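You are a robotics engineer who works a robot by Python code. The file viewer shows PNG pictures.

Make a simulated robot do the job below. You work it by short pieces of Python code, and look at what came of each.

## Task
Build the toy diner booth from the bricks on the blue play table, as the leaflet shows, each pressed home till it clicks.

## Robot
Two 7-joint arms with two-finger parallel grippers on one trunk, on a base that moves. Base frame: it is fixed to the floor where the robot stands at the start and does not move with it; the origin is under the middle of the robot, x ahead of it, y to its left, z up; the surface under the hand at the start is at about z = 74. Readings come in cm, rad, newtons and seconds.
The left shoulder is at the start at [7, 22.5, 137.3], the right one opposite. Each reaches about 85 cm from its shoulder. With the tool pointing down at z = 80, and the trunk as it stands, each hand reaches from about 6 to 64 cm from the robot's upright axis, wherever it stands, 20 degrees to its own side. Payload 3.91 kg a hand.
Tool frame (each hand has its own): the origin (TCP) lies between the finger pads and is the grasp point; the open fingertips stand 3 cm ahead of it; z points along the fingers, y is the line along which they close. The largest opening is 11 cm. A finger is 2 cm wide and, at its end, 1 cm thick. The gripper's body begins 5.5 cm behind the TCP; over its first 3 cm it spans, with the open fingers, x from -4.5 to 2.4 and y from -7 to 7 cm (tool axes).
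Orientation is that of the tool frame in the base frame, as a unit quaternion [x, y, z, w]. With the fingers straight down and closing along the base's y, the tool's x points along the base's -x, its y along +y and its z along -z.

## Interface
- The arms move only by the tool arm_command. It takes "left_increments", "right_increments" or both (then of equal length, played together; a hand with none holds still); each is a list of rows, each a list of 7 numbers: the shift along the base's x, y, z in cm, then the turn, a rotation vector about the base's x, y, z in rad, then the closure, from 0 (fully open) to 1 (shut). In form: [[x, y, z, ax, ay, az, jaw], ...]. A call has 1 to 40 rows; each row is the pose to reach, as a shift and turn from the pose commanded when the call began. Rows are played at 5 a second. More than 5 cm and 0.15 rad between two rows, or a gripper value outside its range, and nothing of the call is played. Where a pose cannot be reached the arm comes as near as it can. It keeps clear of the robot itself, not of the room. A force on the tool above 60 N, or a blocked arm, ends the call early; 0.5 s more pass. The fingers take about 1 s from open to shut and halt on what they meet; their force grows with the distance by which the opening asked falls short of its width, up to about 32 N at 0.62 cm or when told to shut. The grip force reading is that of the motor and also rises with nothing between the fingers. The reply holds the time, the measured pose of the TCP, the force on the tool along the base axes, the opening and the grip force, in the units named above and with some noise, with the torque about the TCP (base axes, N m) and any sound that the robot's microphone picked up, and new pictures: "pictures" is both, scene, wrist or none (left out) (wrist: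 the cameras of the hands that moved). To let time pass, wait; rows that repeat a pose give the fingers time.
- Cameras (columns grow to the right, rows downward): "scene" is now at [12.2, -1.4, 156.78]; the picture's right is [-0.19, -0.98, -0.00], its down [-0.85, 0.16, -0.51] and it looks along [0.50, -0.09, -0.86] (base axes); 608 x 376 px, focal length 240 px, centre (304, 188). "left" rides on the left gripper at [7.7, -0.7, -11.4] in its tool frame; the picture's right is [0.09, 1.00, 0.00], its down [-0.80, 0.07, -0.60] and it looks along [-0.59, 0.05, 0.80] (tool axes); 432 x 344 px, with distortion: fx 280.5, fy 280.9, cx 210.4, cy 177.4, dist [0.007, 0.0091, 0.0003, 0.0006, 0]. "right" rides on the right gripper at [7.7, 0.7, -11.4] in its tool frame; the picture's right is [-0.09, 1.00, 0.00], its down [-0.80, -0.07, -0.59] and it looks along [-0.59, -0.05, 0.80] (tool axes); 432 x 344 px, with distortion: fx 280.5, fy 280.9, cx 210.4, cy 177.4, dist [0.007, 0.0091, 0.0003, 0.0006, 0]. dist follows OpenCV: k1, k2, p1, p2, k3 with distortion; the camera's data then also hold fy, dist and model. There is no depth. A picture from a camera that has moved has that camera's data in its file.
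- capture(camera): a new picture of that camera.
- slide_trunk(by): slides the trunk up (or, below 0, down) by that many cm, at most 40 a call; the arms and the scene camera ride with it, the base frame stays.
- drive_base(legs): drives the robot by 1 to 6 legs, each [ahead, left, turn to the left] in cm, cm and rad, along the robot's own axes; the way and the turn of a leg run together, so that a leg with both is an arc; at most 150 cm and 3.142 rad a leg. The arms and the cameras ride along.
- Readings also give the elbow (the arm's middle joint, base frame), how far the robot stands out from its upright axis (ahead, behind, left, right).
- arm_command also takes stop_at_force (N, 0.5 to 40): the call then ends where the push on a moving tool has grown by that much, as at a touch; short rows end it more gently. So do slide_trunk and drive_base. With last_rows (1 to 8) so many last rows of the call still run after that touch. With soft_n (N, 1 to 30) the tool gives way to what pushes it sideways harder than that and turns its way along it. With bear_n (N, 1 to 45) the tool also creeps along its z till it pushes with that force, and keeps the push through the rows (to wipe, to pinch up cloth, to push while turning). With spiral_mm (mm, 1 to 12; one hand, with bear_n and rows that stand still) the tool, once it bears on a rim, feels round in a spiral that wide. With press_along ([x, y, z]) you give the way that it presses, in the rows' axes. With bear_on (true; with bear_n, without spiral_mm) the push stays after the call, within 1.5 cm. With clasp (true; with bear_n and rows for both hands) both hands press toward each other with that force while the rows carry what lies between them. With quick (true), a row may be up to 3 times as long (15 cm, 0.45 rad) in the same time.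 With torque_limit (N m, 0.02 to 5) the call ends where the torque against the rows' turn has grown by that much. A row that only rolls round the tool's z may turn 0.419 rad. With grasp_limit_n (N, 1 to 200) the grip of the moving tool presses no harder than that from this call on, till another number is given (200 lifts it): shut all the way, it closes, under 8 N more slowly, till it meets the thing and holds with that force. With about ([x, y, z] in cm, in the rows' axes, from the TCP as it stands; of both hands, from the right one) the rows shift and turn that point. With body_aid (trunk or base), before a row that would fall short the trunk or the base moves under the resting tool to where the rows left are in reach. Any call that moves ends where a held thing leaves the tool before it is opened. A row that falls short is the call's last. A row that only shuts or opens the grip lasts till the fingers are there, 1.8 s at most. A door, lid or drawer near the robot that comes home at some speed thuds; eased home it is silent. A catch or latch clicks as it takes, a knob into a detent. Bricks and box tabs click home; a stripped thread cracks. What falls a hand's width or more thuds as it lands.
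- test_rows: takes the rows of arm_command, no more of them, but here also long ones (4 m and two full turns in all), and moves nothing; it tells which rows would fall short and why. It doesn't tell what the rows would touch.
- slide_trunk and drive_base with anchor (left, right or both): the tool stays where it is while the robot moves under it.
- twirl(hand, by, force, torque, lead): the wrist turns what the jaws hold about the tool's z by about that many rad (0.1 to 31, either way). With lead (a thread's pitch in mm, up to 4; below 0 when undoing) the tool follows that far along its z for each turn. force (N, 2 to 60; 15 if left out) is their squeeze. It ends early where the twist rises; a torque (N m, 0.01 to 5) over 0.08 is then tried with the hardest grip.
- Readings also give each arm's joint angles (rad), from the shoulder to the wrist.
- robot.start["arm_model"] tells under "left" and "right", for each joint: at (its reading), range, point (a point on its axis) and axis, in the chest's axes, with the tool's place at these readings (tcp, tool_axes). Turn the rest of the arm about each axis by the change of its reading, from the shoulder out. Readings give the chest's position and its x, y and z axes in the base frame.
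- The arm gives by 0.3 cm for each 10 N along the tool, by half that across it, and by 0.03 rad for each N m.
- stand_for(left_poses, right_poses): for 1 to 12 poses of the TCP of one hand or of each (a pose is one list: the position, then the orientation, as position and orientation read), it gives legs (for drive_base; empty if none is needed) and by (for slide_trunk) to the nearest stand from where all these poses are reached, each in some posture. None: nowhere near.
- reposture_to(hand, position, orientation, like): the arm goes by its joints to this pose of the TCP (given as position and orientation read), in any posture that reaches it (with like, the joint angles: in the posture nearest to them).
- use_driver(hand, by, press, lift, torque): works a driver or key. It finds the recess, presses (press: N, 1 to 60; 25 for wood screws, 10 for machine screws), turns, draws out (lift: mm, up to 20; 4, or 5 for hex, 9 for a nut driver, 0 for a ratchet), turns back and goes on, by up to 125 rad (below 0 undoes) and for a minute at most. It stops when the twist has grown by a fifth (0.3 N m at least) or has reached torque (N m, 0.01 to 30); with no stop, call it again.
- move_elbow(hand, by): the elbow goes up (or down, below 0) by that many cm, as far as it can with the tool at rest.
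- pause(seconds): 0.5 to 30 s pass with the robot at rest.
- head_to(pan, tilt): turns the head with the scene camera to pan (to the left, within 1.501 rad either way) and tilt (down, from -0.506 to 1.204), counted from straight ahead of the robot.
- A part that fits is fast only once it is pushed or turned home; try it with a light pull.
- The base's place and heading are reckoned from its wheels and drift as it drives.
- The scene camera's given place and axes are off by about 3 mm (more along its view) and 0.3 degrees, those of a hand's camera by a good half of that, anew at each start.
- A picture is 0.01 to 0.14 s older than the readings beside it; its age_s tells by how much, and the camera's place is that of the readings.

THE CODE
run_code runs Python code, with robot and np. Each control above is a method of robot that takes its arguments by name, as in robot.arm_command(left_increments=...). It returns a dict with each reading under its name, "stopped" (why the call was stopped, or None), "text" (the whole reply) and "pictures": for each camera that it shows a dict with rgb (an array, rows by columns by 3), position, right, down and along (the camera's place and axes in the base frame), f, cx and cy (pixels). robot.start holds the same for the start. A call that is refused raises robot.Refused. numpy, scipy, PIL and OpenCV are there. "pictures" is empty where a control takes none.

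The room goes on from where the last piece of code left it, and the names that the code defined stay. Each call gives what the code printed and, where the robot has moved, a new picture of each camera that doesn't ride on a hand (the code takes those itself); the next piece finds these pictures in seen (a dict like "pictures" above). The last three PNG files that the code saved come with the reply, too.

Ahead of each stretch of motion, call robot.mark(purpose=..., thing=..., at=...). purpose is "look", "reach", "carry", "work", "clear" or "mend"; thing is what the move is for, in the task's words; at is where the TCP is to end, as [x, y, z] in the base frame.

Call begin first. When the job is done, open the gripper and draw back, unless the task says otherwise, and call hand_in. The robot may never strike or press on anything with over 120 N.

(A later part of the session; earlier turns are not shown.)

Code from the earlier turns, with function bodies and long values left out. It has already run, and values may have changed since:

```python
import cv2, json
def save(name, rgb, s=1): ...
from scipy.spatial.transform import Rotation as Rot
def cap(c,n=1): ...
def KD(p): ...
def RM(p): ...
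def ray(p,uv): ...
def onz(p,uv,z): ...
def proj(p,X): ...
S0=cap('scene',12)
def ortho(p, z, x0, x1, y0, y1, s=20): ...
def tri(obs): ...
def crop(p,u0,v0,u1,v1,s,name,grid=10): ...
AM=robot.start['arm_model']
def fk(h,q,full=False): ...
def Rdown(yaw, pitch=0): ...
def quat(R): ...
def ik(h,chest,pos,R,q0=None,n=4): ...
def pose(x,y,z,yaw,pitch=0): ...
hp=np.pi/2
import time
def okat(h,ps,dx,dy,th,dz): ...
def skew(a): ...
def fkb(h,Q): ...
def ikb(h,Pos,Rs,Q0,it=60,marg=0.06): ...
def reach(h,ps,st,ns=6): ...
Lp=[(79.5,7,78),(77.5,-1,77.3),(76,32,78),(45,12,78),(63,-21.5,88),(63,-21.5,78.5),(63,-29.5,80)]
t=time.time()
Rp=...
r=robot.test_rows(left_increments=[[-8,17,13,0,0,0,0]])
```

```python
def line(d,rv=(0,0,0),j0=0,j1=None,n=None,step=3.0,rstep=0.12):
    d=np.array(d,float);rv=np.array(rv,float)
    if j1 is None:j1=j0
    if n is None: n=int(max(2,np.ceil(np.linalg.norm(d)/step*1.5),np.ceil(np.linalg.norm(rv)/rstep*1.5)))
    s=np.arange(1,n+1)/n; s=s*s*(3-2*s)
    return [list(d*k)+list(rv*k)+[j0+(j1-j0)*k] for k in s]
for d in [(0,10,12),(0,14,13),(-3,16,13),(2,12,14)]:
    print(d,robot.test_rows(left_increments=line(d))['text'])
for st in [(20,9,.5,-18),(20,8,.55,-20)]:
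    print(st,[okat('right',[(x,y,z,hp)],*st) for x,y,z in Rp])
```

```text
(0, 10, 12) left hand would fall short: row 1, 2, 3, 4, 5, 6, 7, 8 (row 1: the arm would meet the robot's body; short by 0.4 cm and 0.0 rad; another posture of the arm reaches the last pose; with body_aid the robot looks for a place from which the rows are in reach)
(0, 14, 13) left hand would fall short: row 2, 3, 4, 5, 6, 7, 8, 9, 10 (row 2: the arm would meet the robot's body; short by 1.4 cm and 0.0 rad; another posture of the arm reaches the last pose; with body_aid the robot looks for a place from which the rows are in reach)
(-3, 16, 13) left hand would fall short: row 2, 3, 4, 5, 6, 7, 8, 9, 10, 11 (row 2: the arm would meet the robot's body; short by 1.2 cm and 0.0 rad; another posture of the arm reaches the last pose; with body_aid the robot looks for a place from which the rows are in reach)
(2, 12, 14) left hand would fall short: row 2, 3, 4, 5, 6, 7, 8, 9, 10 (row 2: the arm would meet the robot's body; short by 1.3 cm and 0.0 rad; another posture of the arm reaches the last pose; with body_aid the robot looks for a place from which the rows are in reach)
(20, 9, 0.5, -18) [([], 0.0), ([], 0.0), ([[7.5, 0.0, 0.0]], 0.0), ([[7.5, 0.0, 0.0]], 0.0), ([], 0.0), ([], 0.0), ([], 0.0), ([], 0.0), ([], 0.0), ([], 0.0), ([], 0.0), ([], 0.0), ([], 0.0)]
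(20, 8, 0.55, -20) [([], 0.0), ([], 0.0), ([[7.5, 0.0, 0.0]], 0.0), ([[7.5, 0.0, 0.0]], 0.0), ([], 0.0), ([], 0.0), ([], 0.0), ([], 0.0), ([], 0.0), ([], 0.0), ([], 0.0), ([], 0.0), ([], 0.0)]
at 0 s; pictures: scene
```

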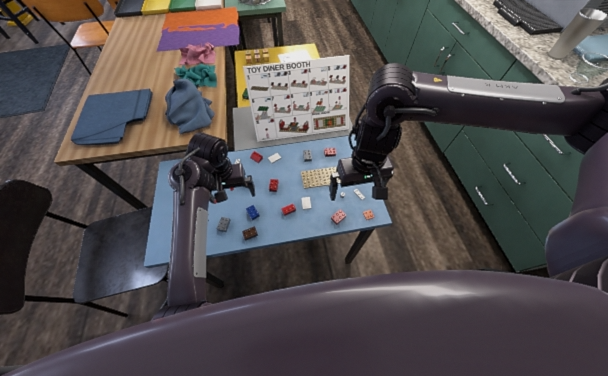

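```python
for d,rv in [((0,0,12),(0,0,0)),((6,0,12),(0,0,0)),((8,8,14),(0,0,0)),((6,10,16),(0,-.5,0)),((0,10,0),(0,0,0)),((4,6,16),(0,-.7,0)),((0,10,14),(0,0,.6)),((5,0,15),(0,-.6,0)),((0,10,14),(.4,0,0)),((0,10,14),(-.4,0,0))]:
    print(d,rv,robot.test_rows(left_increments=line(d,rv))['text'][:150])
```

```text
(0, 0, 12) (0, 0, 0) left hand would fall short: row 1, 2, 3, 4, 5, 6 (row 1: the arm would meet the robot's body; short by 0.6 cm and 0.0 rad; another posture of the arm 
(6, 0, 12) (0, 0, 0) left hand would fall short: row 2, 3, 4, 5, 6, 7 (row 2: the arm would meet the robot's body; short by 1.8 cm and 0.0 rad; another posture of the arm 
(8, 8, 14) (0, 0, 0) left hand would fall short: row 2, 3, 4, 5, 6, 7, 8, 9 (row 2: the arm would meet the robot's body; short by 1.6 cm and 0.0 rad; another posture of th
(6, 10, 16) (0, -0.5, 0) left hand would fall short: row 6, 7, 8, 9, 10 (row 6: the arm would meet the robot's body; short by 1.6 cm and 0.035 rad; another posture of the arm 
(0, 10, 0) (0, 0, 0) left hand would fall short: row 2, 3, 4, 5 (row 2: the arm would meet the robot's body; short by 2.5 cm and 0.0 rad; another posture of the arm reache
(4, 6, 16) (0, -0.7, 0) every row is in reach
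(0, 10, 14) (0, 0, 0.6) left hand would fall short: row 3, 4, 5, 6, 7, 8, 9 (row 3: the arm would meet the robot's body; short by 0.4 cm and 0.017 rad; another posture of the
(5, 0, 15) (0, -0.6, 0) every row is in reach
(0, 10, 14) (0.4, 0, 0) left hand would fall short: row 2, 3, 4, 5, 6, 7, 8, 9 (row 2: the arm would meet the robot's body; short by 0.8 cm and 0.017 rad; another posture of 
(0, 10, 14) (-0.4, 0, 0) left hand would fall short: row 1, 2, 3, 4, 5, 6, 7, 8, 9 (row 1: the arm would meet the robot's body; short by 0.4 cm and 0.0 rad; another posture of
at 0 s; pictures: scene
```

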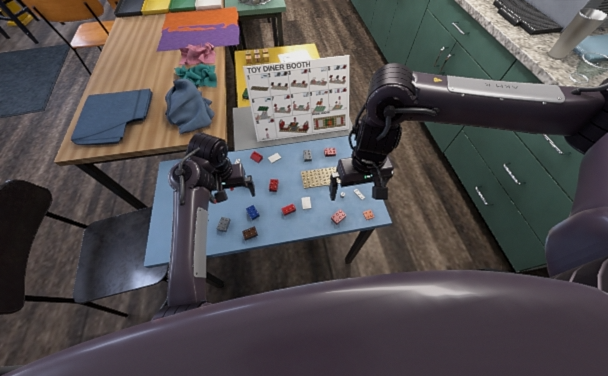

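```python
for d,rv in [((4,14,17),(0,-.9,0)),((4,10,17),(0,-.8,0)),((4,6,16),(0,-.7,0))]:
    rows=line(d,rv); tx=robot.test_rows(left_increments=rows)['text']; print(d,rv,tx[:100])
    if tx.startswith('every'): break
robot.mark(purpose='clear',thing='idle left hand, lifted clear of the blue play table',at=(np.array(robot.start['left_position'])+d).tolist())
r=robot.arm_command(left_increments=rows); print(r['text'])
L1=cap('left',8); S1=cap('scene',8)
save('l.png',L1['rgb'][::-1,::-1][120:],2.7)
save('o.png',ortho(S1,75,35,90,-42,50,13))
```

```text
(4, 14, 17) (0, -0.9, 0) every row is in reach
clock: 3.4
left_position: [54.13, 27.12, 112.25]
left_orientation: [0.002, 0.9, -0.002, 0.435]
left_wrist_force: [0.0, -0.7, 0.1]
left_ft_torque: [-0.02, 0.02, 0.0]
left_finger_gap: 10.99
left_grip_force: 0.0
left_joint angles: [-0.005, 0.0, 0.291, 2.147, -0.661, -1.185, 0.443]
left_elbow: [8.68, 22.99, 107.42]
right_position: [39.64, -19.86, 104.92]
right_orientation: [0.0, 1.0, 0.001, -0.001]
right_wrist_force: [0.2, -0.5, 0.6]
right_ft_torque: [-0.03, -0.01, 0.0]
right_finger_gap: 11.01
right_grip_force: 0.1
right_joint angles: [1.452, 0.92, -1.635, 2.049, -1.461, -0.138, 2.695]
right_elbow: [26.54, -45.1, 134.66]
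left joints allow a turn about the tool's z of: [4.887, -0.524]
trunk travel left (down, up): [-86.8, 7.2]
robot x, y, heading: [0.06, 0.15, 0.001]
stands out: [57.2, 26.5, 35.5, 51.8]
chest position: [0.43, -0.05, 137.32]
chest axes: [[1.0, 0.0, -0.0033], [0.0, 1.0, 0.0003], [0.0033, -0.0003, 1.0]]
head pan, tilt: [-0.188, 1.037]
at 3 s; pictures: scene, l.png, o.png
```

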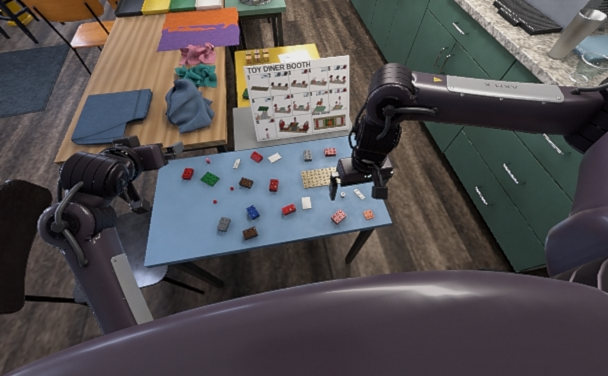

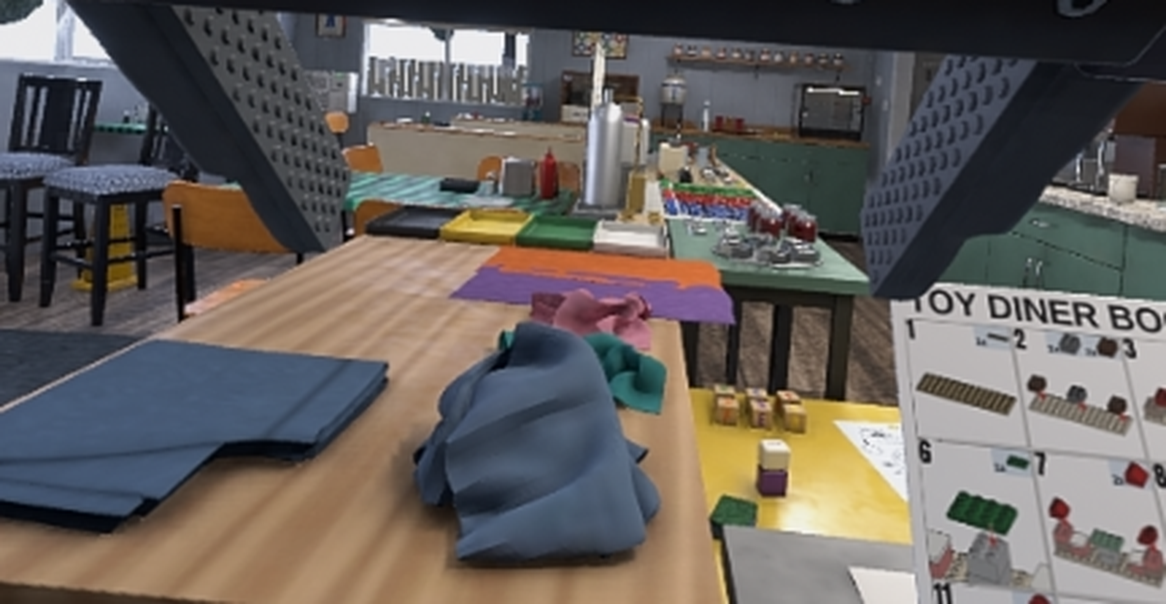

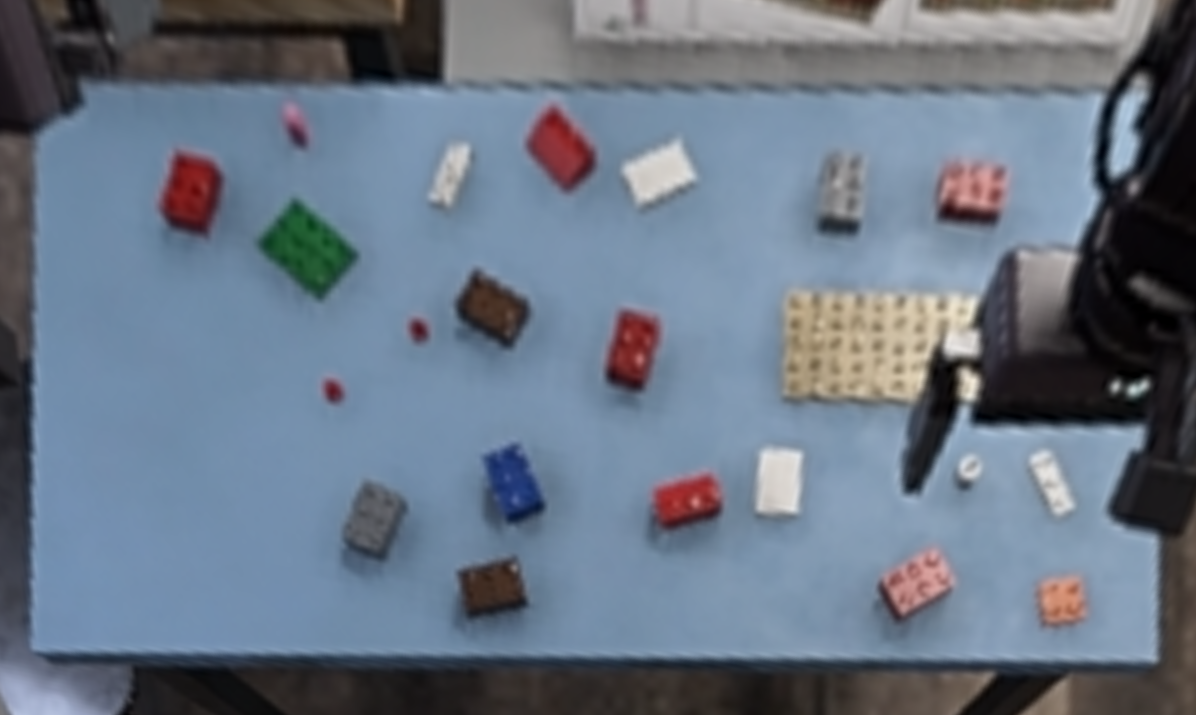

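```python
Rp=[(80,27.3,78),(75,35.3,78),(79.5,7,78),(50,21.3,78),(45,12,78),(76,-25,78),(63,-29.5,86),(63,-21,92),(44,-32,77.3),(45.5,-21,78)]
for st in [(20,9,.5,-18),(21,11,.5,-18),(21,9,.6,-18),(21,11,.6,-18),(21,9,.7,-18),(20,12,.6,-18),(22,12,.5,-18)]:
    print(st,reach('right',Rp,st,12).round(1),[okat('right',[(x,y,z,hp)],*st) for x,y,z in Rp])
```

```text
(20, 9, 0.5, -18) [0. 0. 0. 0. 0. 0. 0. 0. 0. 0.] [([[7.5, 0.0, 0.0]], 0.0), ([[7.5, 7.5, 0.0]], 0.0), ([], 0.0), ([], 0.0), ([], 0.0), ([], 0.0), ([], 0.0), ([], 0.0), ([], 0.0), ([], 0.0)]
(21, 11, 0.5, -18) [0. 0. 0. 0. 0. 0. 0. 0. 0. 0.] [([[7.5, 0.0, 0.0]], 0.0), ([[7.5, 0.0, 0.0]], 0.0), ([], 0.0), ([], 0.0), ([], 0.0), ([], 0.0), ([], 0.0), ([], 0.0), ([], 0.0), ([], 0.0)]
(21, 9, 0.6, -18) [0. 0. 0. 0. 0. 0. 0. 0. 0. 0.] [([[7.5, 0.0, 0.0]], 0.0), ([[7.5, 0.0, 0.0]], 0.0), ([], 0.0), ([], 0.0), ([], 0.0), ([], 0.0), ([], 0.0), ([], 0.0), ([], 0.0), ([], 0.0)]
(21, 11, 0.6, -18) [0. 0. 0. 0. 0. 0. 0. 0. 0. 0.] [([], -10.0), ([[7.5, 0.0, 0.0]], 0.0), ([], 0.0), ([], 0.0), ([], 0.0), ([], 0.0), ([], 0.0), ([], 0.0), ([], 0.0), ([], 0.0)]
(21, 9, 0.7, -18) [0. 0. 0. 0. 0. 0. 0. 0. 0. 0.] [([], -10.0), ([[7.5, 0.0, 0.0]], 0.0), ([], 0.0), ([], 0.0), ([], 0.0), ([], 0.0), ([], 0.0), ([], 0.0), ([], 0.0), ([], 0.0)]
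(20, 12, 0.6, -18) [0. 0. 0. 0. 0. 0. 0. 0. 0. 0.] [([], -10.0), ([[7.5, 0.0, 0.0]], 0.0), ([], 0.0), ([], 0.0), ([], 0.0), ([], 0.0), ([], 0.0), ([], 0.0), ([], 0.0), ([], 0.0)]
(22, 12, 0.5, -18) [0. 0. 0. 0. 0. 0. 0. 0. 0. 0.] [([[7.5, 0.0, 0.0]], 0.0), ([[7.5, 0.0, 0.0]], 0.0), ([], 0.0), ([], 0.0), ([], 0.0), ([], 0.0), ([], 0.0), ([], 0.0), ([], 0.0), ([], 0.0)]
at 3 s; pictures: scene
```

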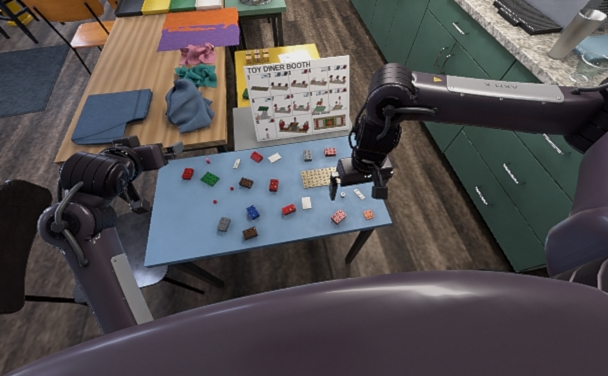

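```python
robot.mark(purpose='reach',thing='stand at the blue play table from which all bricks are in reach',at=[64,17,90])
r=robot.drive_base(legs=[[22.7,4.6,0.6]]); print(r['text'])
if not r['stopped']:
    r=robot.slide_trunk(by=-14); print(r['stopped'])
    r=robot.head_to(pan=-0.8,tilt=1.0); print(r['text'])
```

```text
clock: 6.1
left_position: [49.32, 63.95, 112.3]
left_orientation: [-0.268, 0.86, 0.128, 0.416]
left_wrist_force: [0.2, 0.5, -0.2]
left_ft_torque: [-0.01, -0.01, -0.02]
left_finger_gap: 10.99
left_grip_force: 0.0
left_joint angles: [-0.007, -0.002, 0.291, 2.15, -0.665, -1.187, 0.443]
left_elbow: [14.24, 34.69, 107.47]
right_position: [64.29, 17.21, 104.98]
right_orientation: [-0.3, 0.954, 0.0, -0.002]
right_wrist_force: [-1.2, 0.2, 0.5]
right_ft_torque: [0.0, 0.03, 0.02]
right_finger_gap: 11.01
right_grip_force: 0.1
right_joint angles: [1.452, 0.922, -1.635, 2.051, -1.461, -0.138, 2.697]
right_elbow: [67.93, -11.03, 135.16]
trunk travel left (down, up): [-86.8, 7.2]
robot x, y, heading: [20.16, 11.0, 0.6]
stands out: [57.1, 26.5, 35.5, 51.8]
chest position: [20.71, 10.99, 137.34]
chest axes: [[0.8212, 0.5707, -0.0039], [-0.5707, 0.8212, 0.0002], [0.0033, 0.0021, 1.0]]
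head pan, tilt: [-0.188, 1.037]
None
clock: 9.8
left_position: [49.31, 63.89, 98.44]
left_orientation: [-0.268, 0.86, 0.128, 0.416]
left_wrist_force: [0.0, -0.3, 0.3]
left_ft_torque: [-0.01, 0.0, -0.03]
left_finger_gap: 10.99
left_grip_force: 0.0
left_joint angles: [-0.005, 0.0, 0.29, 2.149, -0.661, -1.187, 0.443]
left_elbow: [14.36, 34.36, 93.57]
right_position: [64.33, 16.99, 91.01]
right_orientation: [-0.3, 0.954, -0.001, -0.002]
right_wrist_force: [-0.1, 0.0, 0.2]
right_ft_torque: [0.02, 0.04, 0.0]
right_finger_gap: 11.01
right_grip_force: 0.1
right_joint angles: [1.452, 0.92, -1.637, 2.049, -1.459, -0.138, 2.695]
right_elbow: [67.59, -11.37, 120.87]
trunk travel left (down, up): [-72.8, 21.2]
robot x, y, heading: [20.16, 11.0, 0.6]
stands out: [57.1, 26.5, 35.5, 51.8]
chest position: [20.79, 10.82, 123.37]
chest axes: [[0.8212, 0.5706, -0.0033], [-0.5706, 0.8212, 0.0004], [0.003, 0.0016, 1.0]]
head pan, tilt: [-0.799, 0.998]
at 10 s; pictures: scene
```

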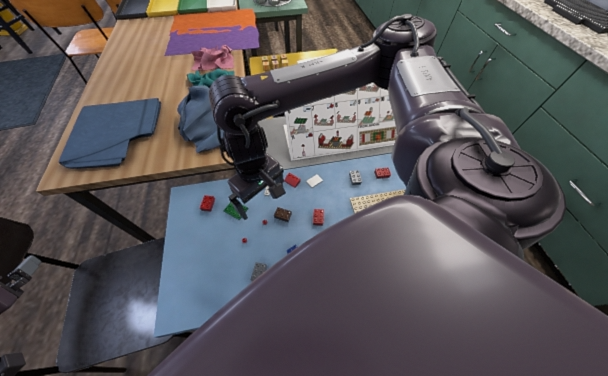

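```python
c=robot.capture(camera='right'); print(c.keys())
for i in range(4):
    p=robot.capture(camera='right')['pictures']['right']; print(p['position'].tolist(),p['along'].tolist(),p['right'].tolist())
R1=cap('right',8); S2=cap('scene',8)
save('r.png',R1['rgb'][:230],2.7)
last=r
def curpose(r=None):
    r=r or last
    return np.array(r['right_position'],float),Rot.from_quat(r['right_orientation']).as_matrix()
from scipy.interpolate import CubicSpline, PchipInterpolator
def path_rows(p0,R0_,wps,j0,vmax=3.2,wmax=0.125,nmin=2):
    """wps: list of (pos,R,jaw); one flowing path through them, eased at both ends"""
    Ps=[np.array(p0,float)];Vs=[np.zeros(3)];Js=[j0]
    for p,R,j in wps:
        Ps.append(np.array(p,float));Js.append(Js[-1] if j is None else j)
        v=Rot.from_matrix(R@R0_.T).as_rotvec(); n=np.linalg.norm(v)
        if n>1e-6:
            alt=v-2*np.pi*v/n
            if np.linalg.norm(alt-Vs[-1])<np.linalg.norm(v-Vs[-1]): v=alt
        Vs.append(v)
    Ps=np.array(Ps)-Ps[0];Vs=np.array(Vs);Js=np.array(Js,float)
    seg=np.maximum(np.maximum(np.linalg.norm(np.diff(Ps,axis=0),axis=1)/vmax,np.linalg.norm(np.diff(Vs,axis=0),axis=1)/wmax),0.3)
    u=np.r_[0,np.cumsum(seg)]
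    f=PchipInterpolator(u,np.c_[Ps,Vs,Js]) if len(u)>2 else (lambda s:np.outer(s/u[-1],np.r_[Ps[1],Vs[1],Js[1]-Js[0]])+np.r_[np.zeros(6),Js[0]])
    n=max(nmin,int(np.ceil(u[-1]+2)))
    while True:
        t=np.arange(n+1); ramp=min(3,n/2)
        w=np.minimum(1,np.minimum((t[1:]-.5)/ramp,(n-t[1:]+.5)/ramp)); s=np.r_[0,np.cumsum(w)];s=s/s[-1]*u[-1]
        X=f(s); X[:,6]=np.clip(X[:,6],0,1)
        dp=np.linalg.norm(np.diff(X[:,:3],axis=0),axis=1).max()
        Rr=Rot.from_rotvec(X[:,3:6]); dr=(Rr[1:]*Rr[:-1].inv()).magnitude().max()
        if dp<4.7 and dr<0.146: break
        n+=1
    return X[1:].tolist()
CAMT=np.array([7.7,0.7,-11.4])
def tcp_for_cam(c,R): return np.array(c)-R@CAMT
nL=np.array([-.866,0,.5]);uL=np.array([.5,0,.866]);bL=np.array([86.5,-15.6,75.4])
def leafview(h,y,d,pitch=0.70,yaw=0.09):
    R=Rdown(yaw,pitch); c=bL+uL*h+nL*d; c[1]=y
    return tcp_for_cam(c,R),R
pA,RA=leafview(13.5,-15,33); print(pA)
p0,Rc=curpose()
rows=path_rows(p0,Rc,[(pA,RA,0)],0); print(len(rows),robot.test_rows(right_increments=rows)['text'])
```

```text
dict_keys(['stopped', 'text', 'taken', 'pictures'])
[57.62, 13.31, 102.38] [0.514, 0.2933, -0.8061] [-0.4946, 0.8691, 0.001]
[57.62, 13.31, 102.38] [0.514, 0.2933, -0.8061] [-0.4946, 0.8691, 0.001]
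[57.62, 13.31, 102.38] [0.514, 0.2933, -0.8061] [-0.4946, 0.8691, 0.001]
[57.62, 13.31, 102.38] [0.514, 0.2933, -0.8061] [-0.4946, 0.8691, 0.001]
[ 77.91 -14.51  99.83]
14 every row is in reach
at 10 s; pictures: scene, r.png
```

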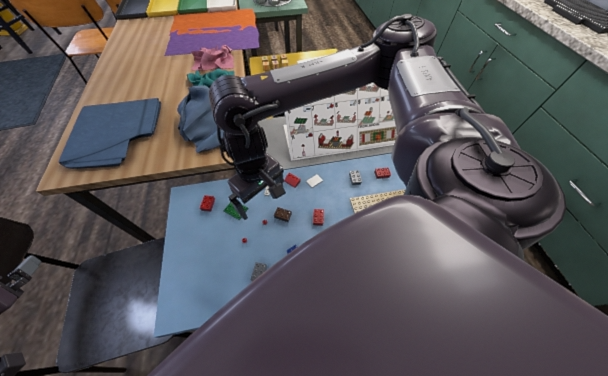

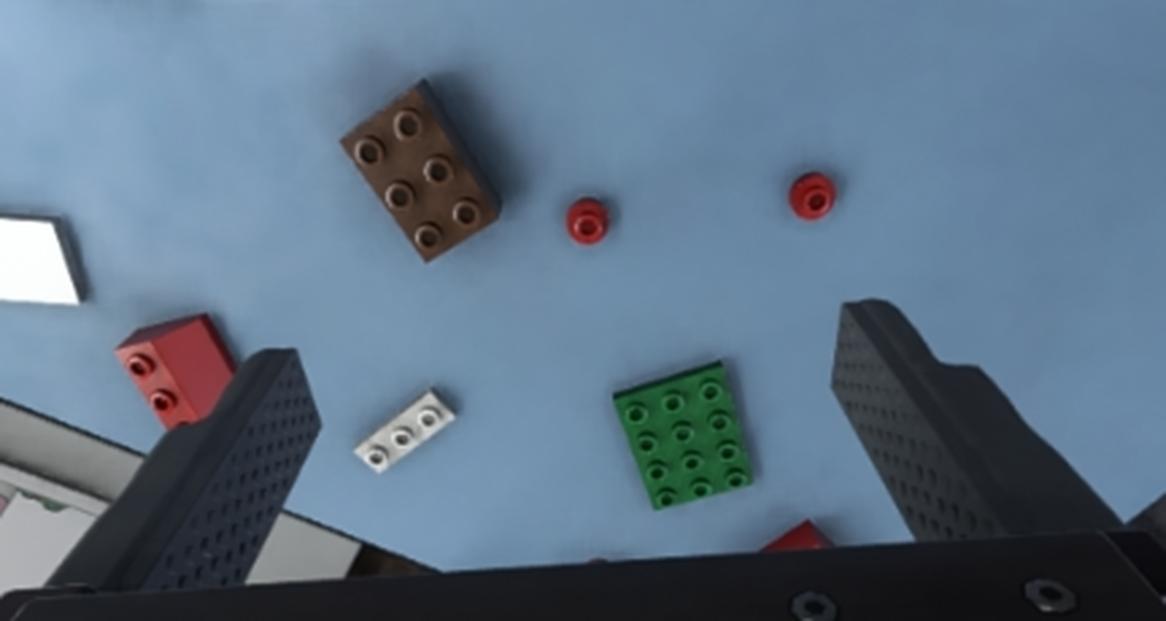

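```python
state={'jaw':0.0}
def go(wps,test=True,show=False,**kw):
    global last
    p0,Rc=curpose()
    pk={k:kw.pop(k) for k in ('vmax','wmax','nmin') if k in kw}
    rows=path_rows(p0,Rc,wps,state['jaw'],**pk)
    if test:
        tx=robot.test_rows(right_increments=rows)['text']
        if not tx.startswith('every'): print('NOT MOVED:',tx); return None
    last=robot.arm_command(right_increments=rows,**kw); state['jaw']=rows[-1][6]
    brief(last); return last
def brief(r):
    p,R=curpose(r); e=Rot.from_matrix(R@np.diag([-1.,1,-1])).as_euler('xyz')
    extra=[l for l in r['text'].split('\n') if not any(l.startswith(k) for k in ('clock','left','right_','trunk','robot x','stands','chest','head'))]
    print('t',r['clock'],'p',p,'rpy',np.round(e,3).tolist(),'F',r['right_wrist_force'],'T',r['right_ft_torque'],'gap',r['right_finger_gap'],r['right_grip_force'],'stop',r['stopped'],extra)
def leafortho(p,s=30,y0=7,y1=-39,h0=-1,h1=31):
    ys=np.arange(y0,y1,-1/s);hs=np.arange(h1,h0,-1/s)
    Hh,Y=np.meshgrid(hs,ys,indexing='ij')
    X=bL+Hh[...,None]*uL; X[...,1]=Y
    uv=proj(p,X.reshape(-1,3)).reshape(Y.shape+(2,)).astype(np.float32)
    return cv2.remap(p['rgb'],uv[...,0],uv[...,1],cv2.INTER_LANCZOS4)
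pA,RA=leafview(14,-15.5,35)
robot.mark(purpose='look',thing='leaflet',at=pA.tolist())
go([(pA,RA,1)])
V1=cap('right',12)
save('r.png',V1['rgb'][::-1,::-1][120:],3)
save('o.png',leafortho(V1,28))
print(last['right_joint angles'])
```

```text
t 13.5 p [ 76.34 -14.86 101.24] rpy [0.003, -0.699, 0.086] F [1.5, -0.3, 0.3] T [0.0, 0.03, -0.01] gap 0.03 25.0 stop None ["right joints allow a turn about the tool's z of: [1.047, -5.061]"]
[1.813, 2.361, -1.721, 2.342, -1.051, -0.412, 1.915]
at 14 s; pictures: scene, r.png, o.png
```

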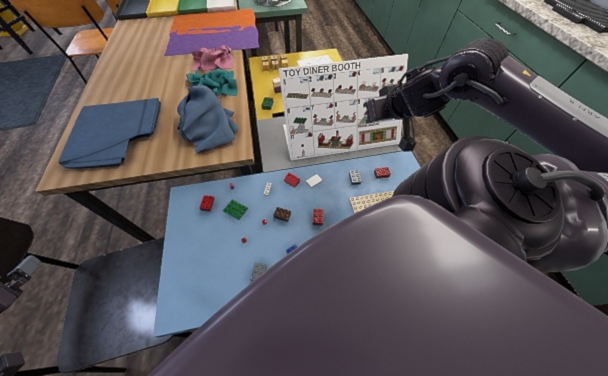

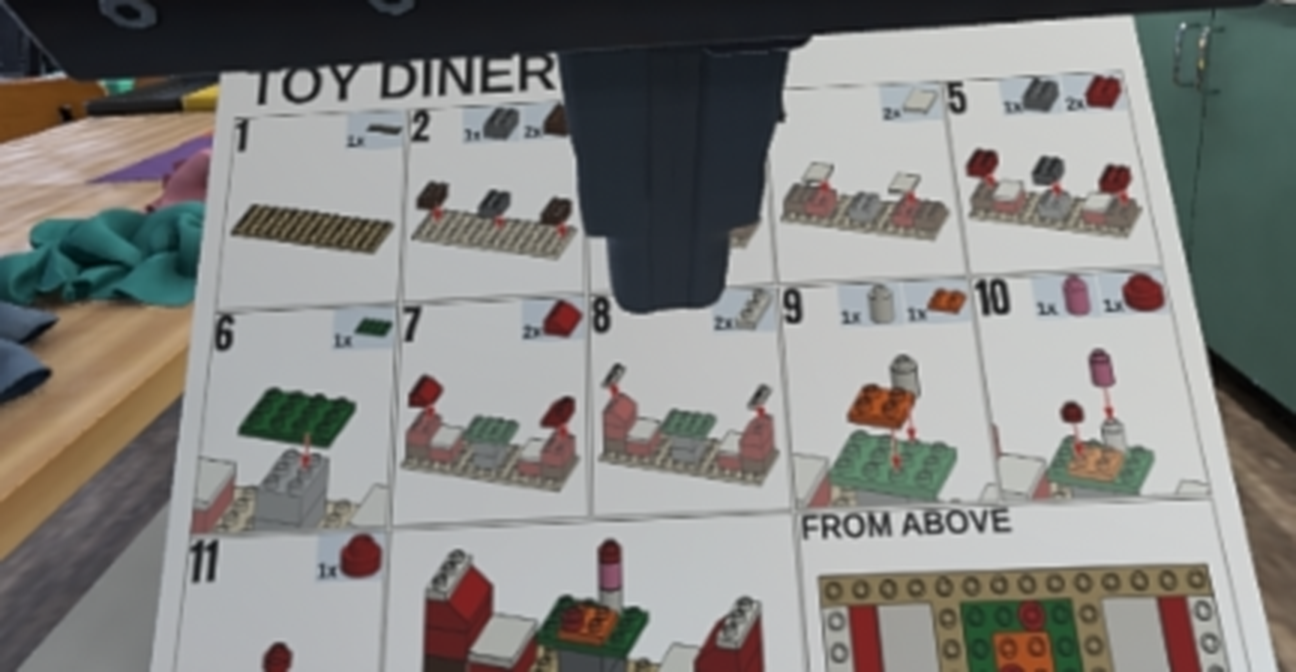

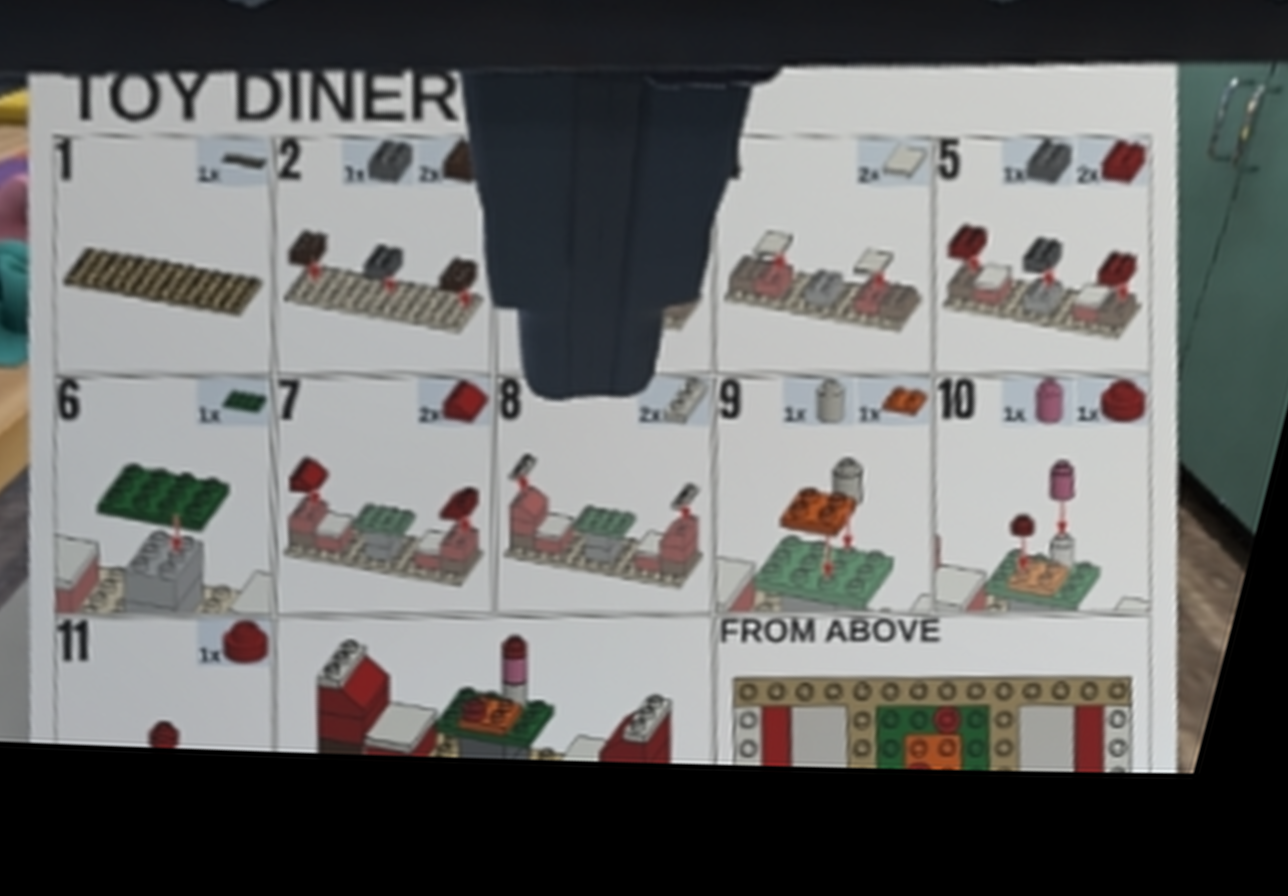

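```python
RB=Rdown(0.09,0.52); pB=tcp_for_cam([69.5,-20,97],RB); print(pB)
robot.mark(purpose='look',thing='bottom row of the leaflet, on the way to the grey brick',at=pB.tolist())
go([(pB,RB,0.8)])
V2=cap('right',12)
save('r.png',V2['rgb'][::-1,::-1][130:],3)
save('o.png',leafortho(V2,36,y0=4,y1=-38,h0=-2,h1=20))
print(last['right_joint angles'])
```

```text
[ 81.86 -19.59  90.93]
t 15.6 p [ 81.58 -19.62  90.94] rpy [0.001, -0.523, 0.091] F [-0.2, -0.2, -0.1] T [-0.01, 0.03, 0.01] gap 2.48 0.1 stop None ["right joints allow a turn about the tool's z of: [1.396, -5.061]"]
[1.834, 2.136, -2.014, 1.913, -0.881, -0.333, 1.737]
at 16 s; pictures: scene, r.png, o.png
```

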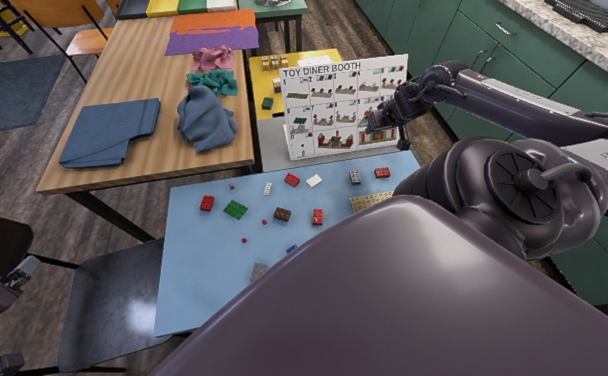

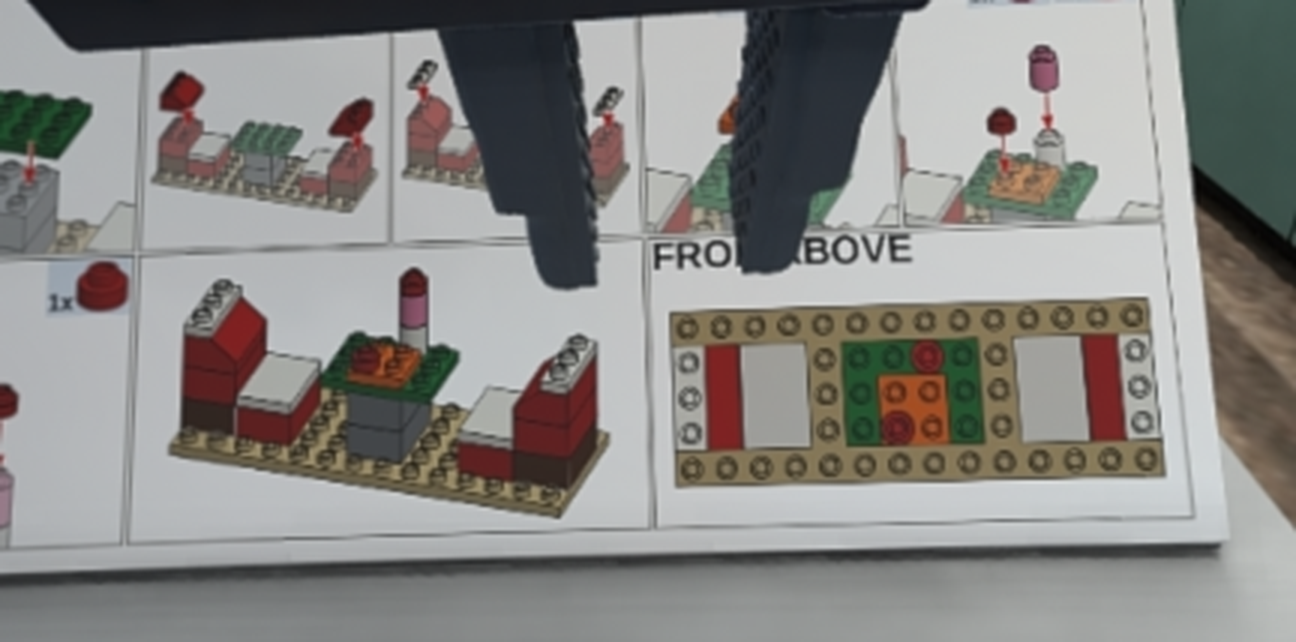

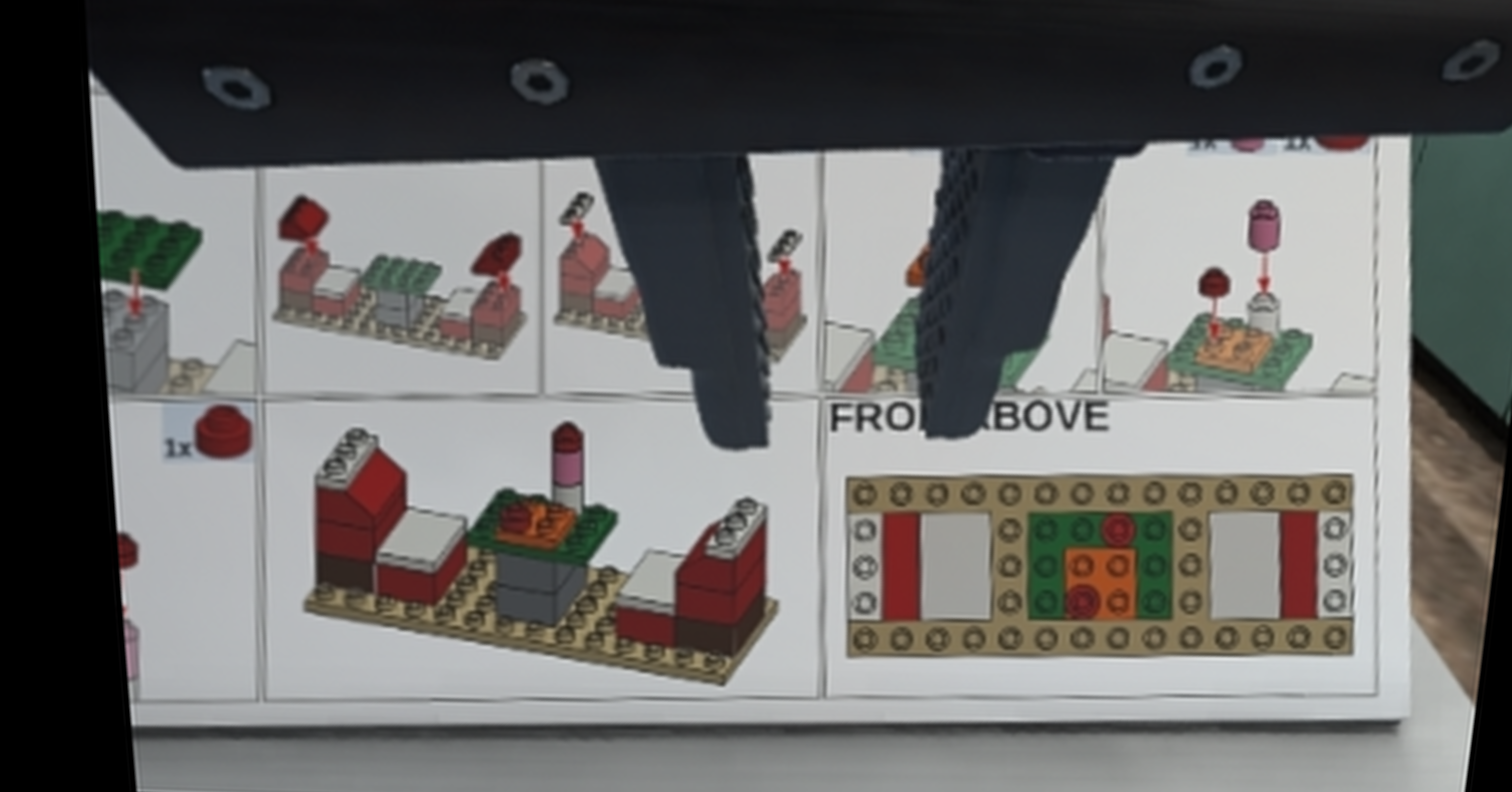

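```python
S3=cap('scene',8)
a=ortho(S1,75.9,38,86,-40,44,14); b=ortho(S3,75.9,38,86,-40,44,14)
for im in (a,b):
    for y in range(-40,44,10):
        u=int((44-y)*14); cv2.line(im,(u,0),(u,im.shape[0]),(255,255,0),1); cv2.putText(im,str(y),(u+2,12),0,.5,(255,255,0),1)
    for x in range(40,86,10):
        v=int((86-x)*14); cv2.line(im,(0,v),(im.shape[1],v),(255,255,0),1); cv2.putText(im,str(x),(2,v-2),0,.5,(255,255,0),1)
save('a.png',a);save('b.png',b)
```

```text
at 16 s; pictures: a.png, b.png
```

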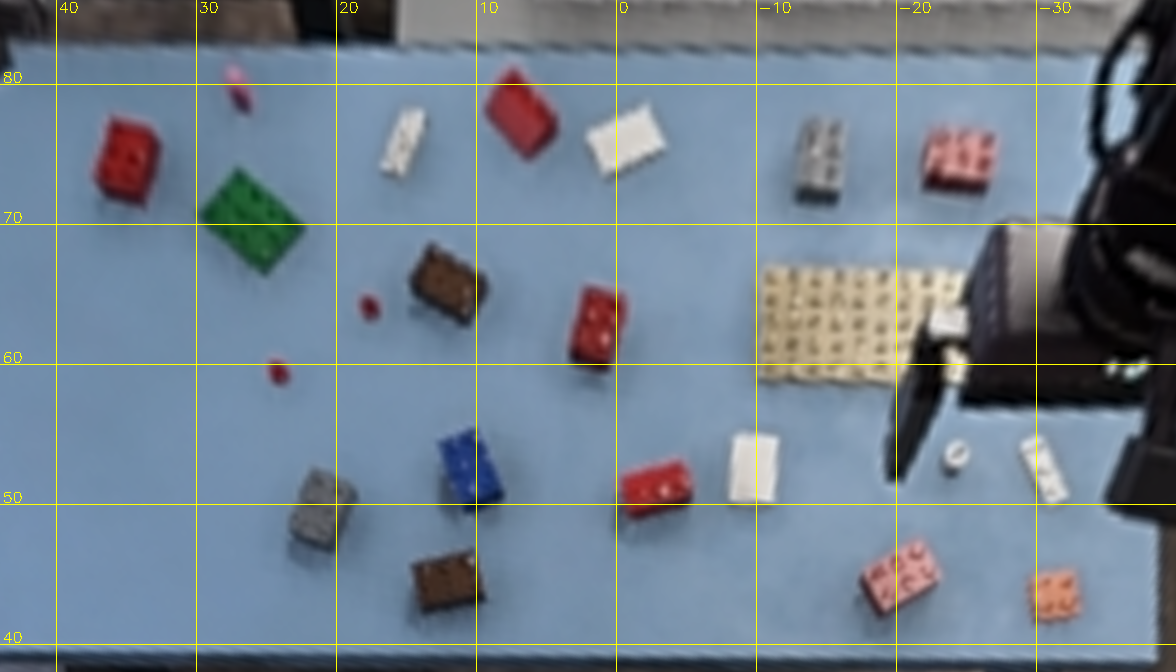

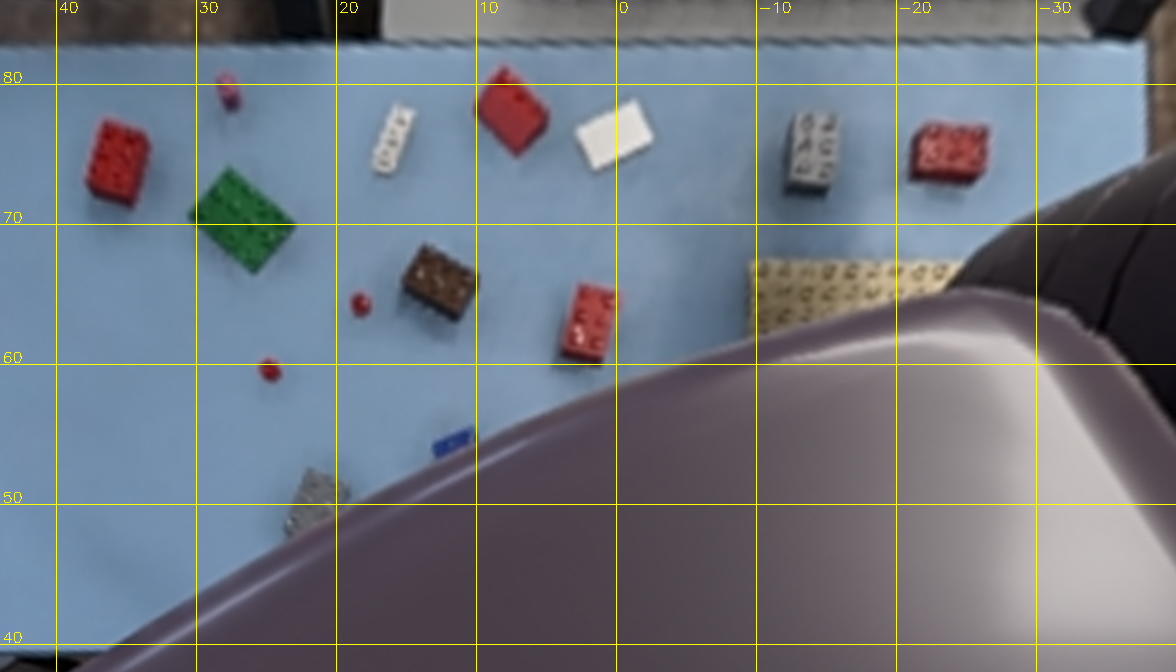

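```python
def jaw(gap): return 1-gap/11.
robot.mark(purpose='reach',thing='grey 2x3 brick (step 2)',at=[75.2,-14.2,77.6])
go([((75.2,-14.2,83.5),Rdown(hp-0.035),jaw(7.0))])
print(last['right_joint angles'],last['right_elbow'])
H1=cap('right',10)
save('r.png',H1['rgb'][:230],3)
crop(H1,150,50,290,170,8,'c.png')
```

```text
t 19.1 p [ 75.42 -14.34  83.46] rpy [0.003, -0.006, 1.531] F [0.2, 0.6, 0.6] T [0.0, -0.02, 0.0] gap 7.02 0.0 stop None ["right joints allow a turn about the tool's z of: [2.269, -3.665]"]
[1.539, 1.698, -1.997, 1.758, -1.117, -0.073, 0.686] [54.51, -29.48, 122.56]
at 19 s; pictures: scene, r.png, c.png
```

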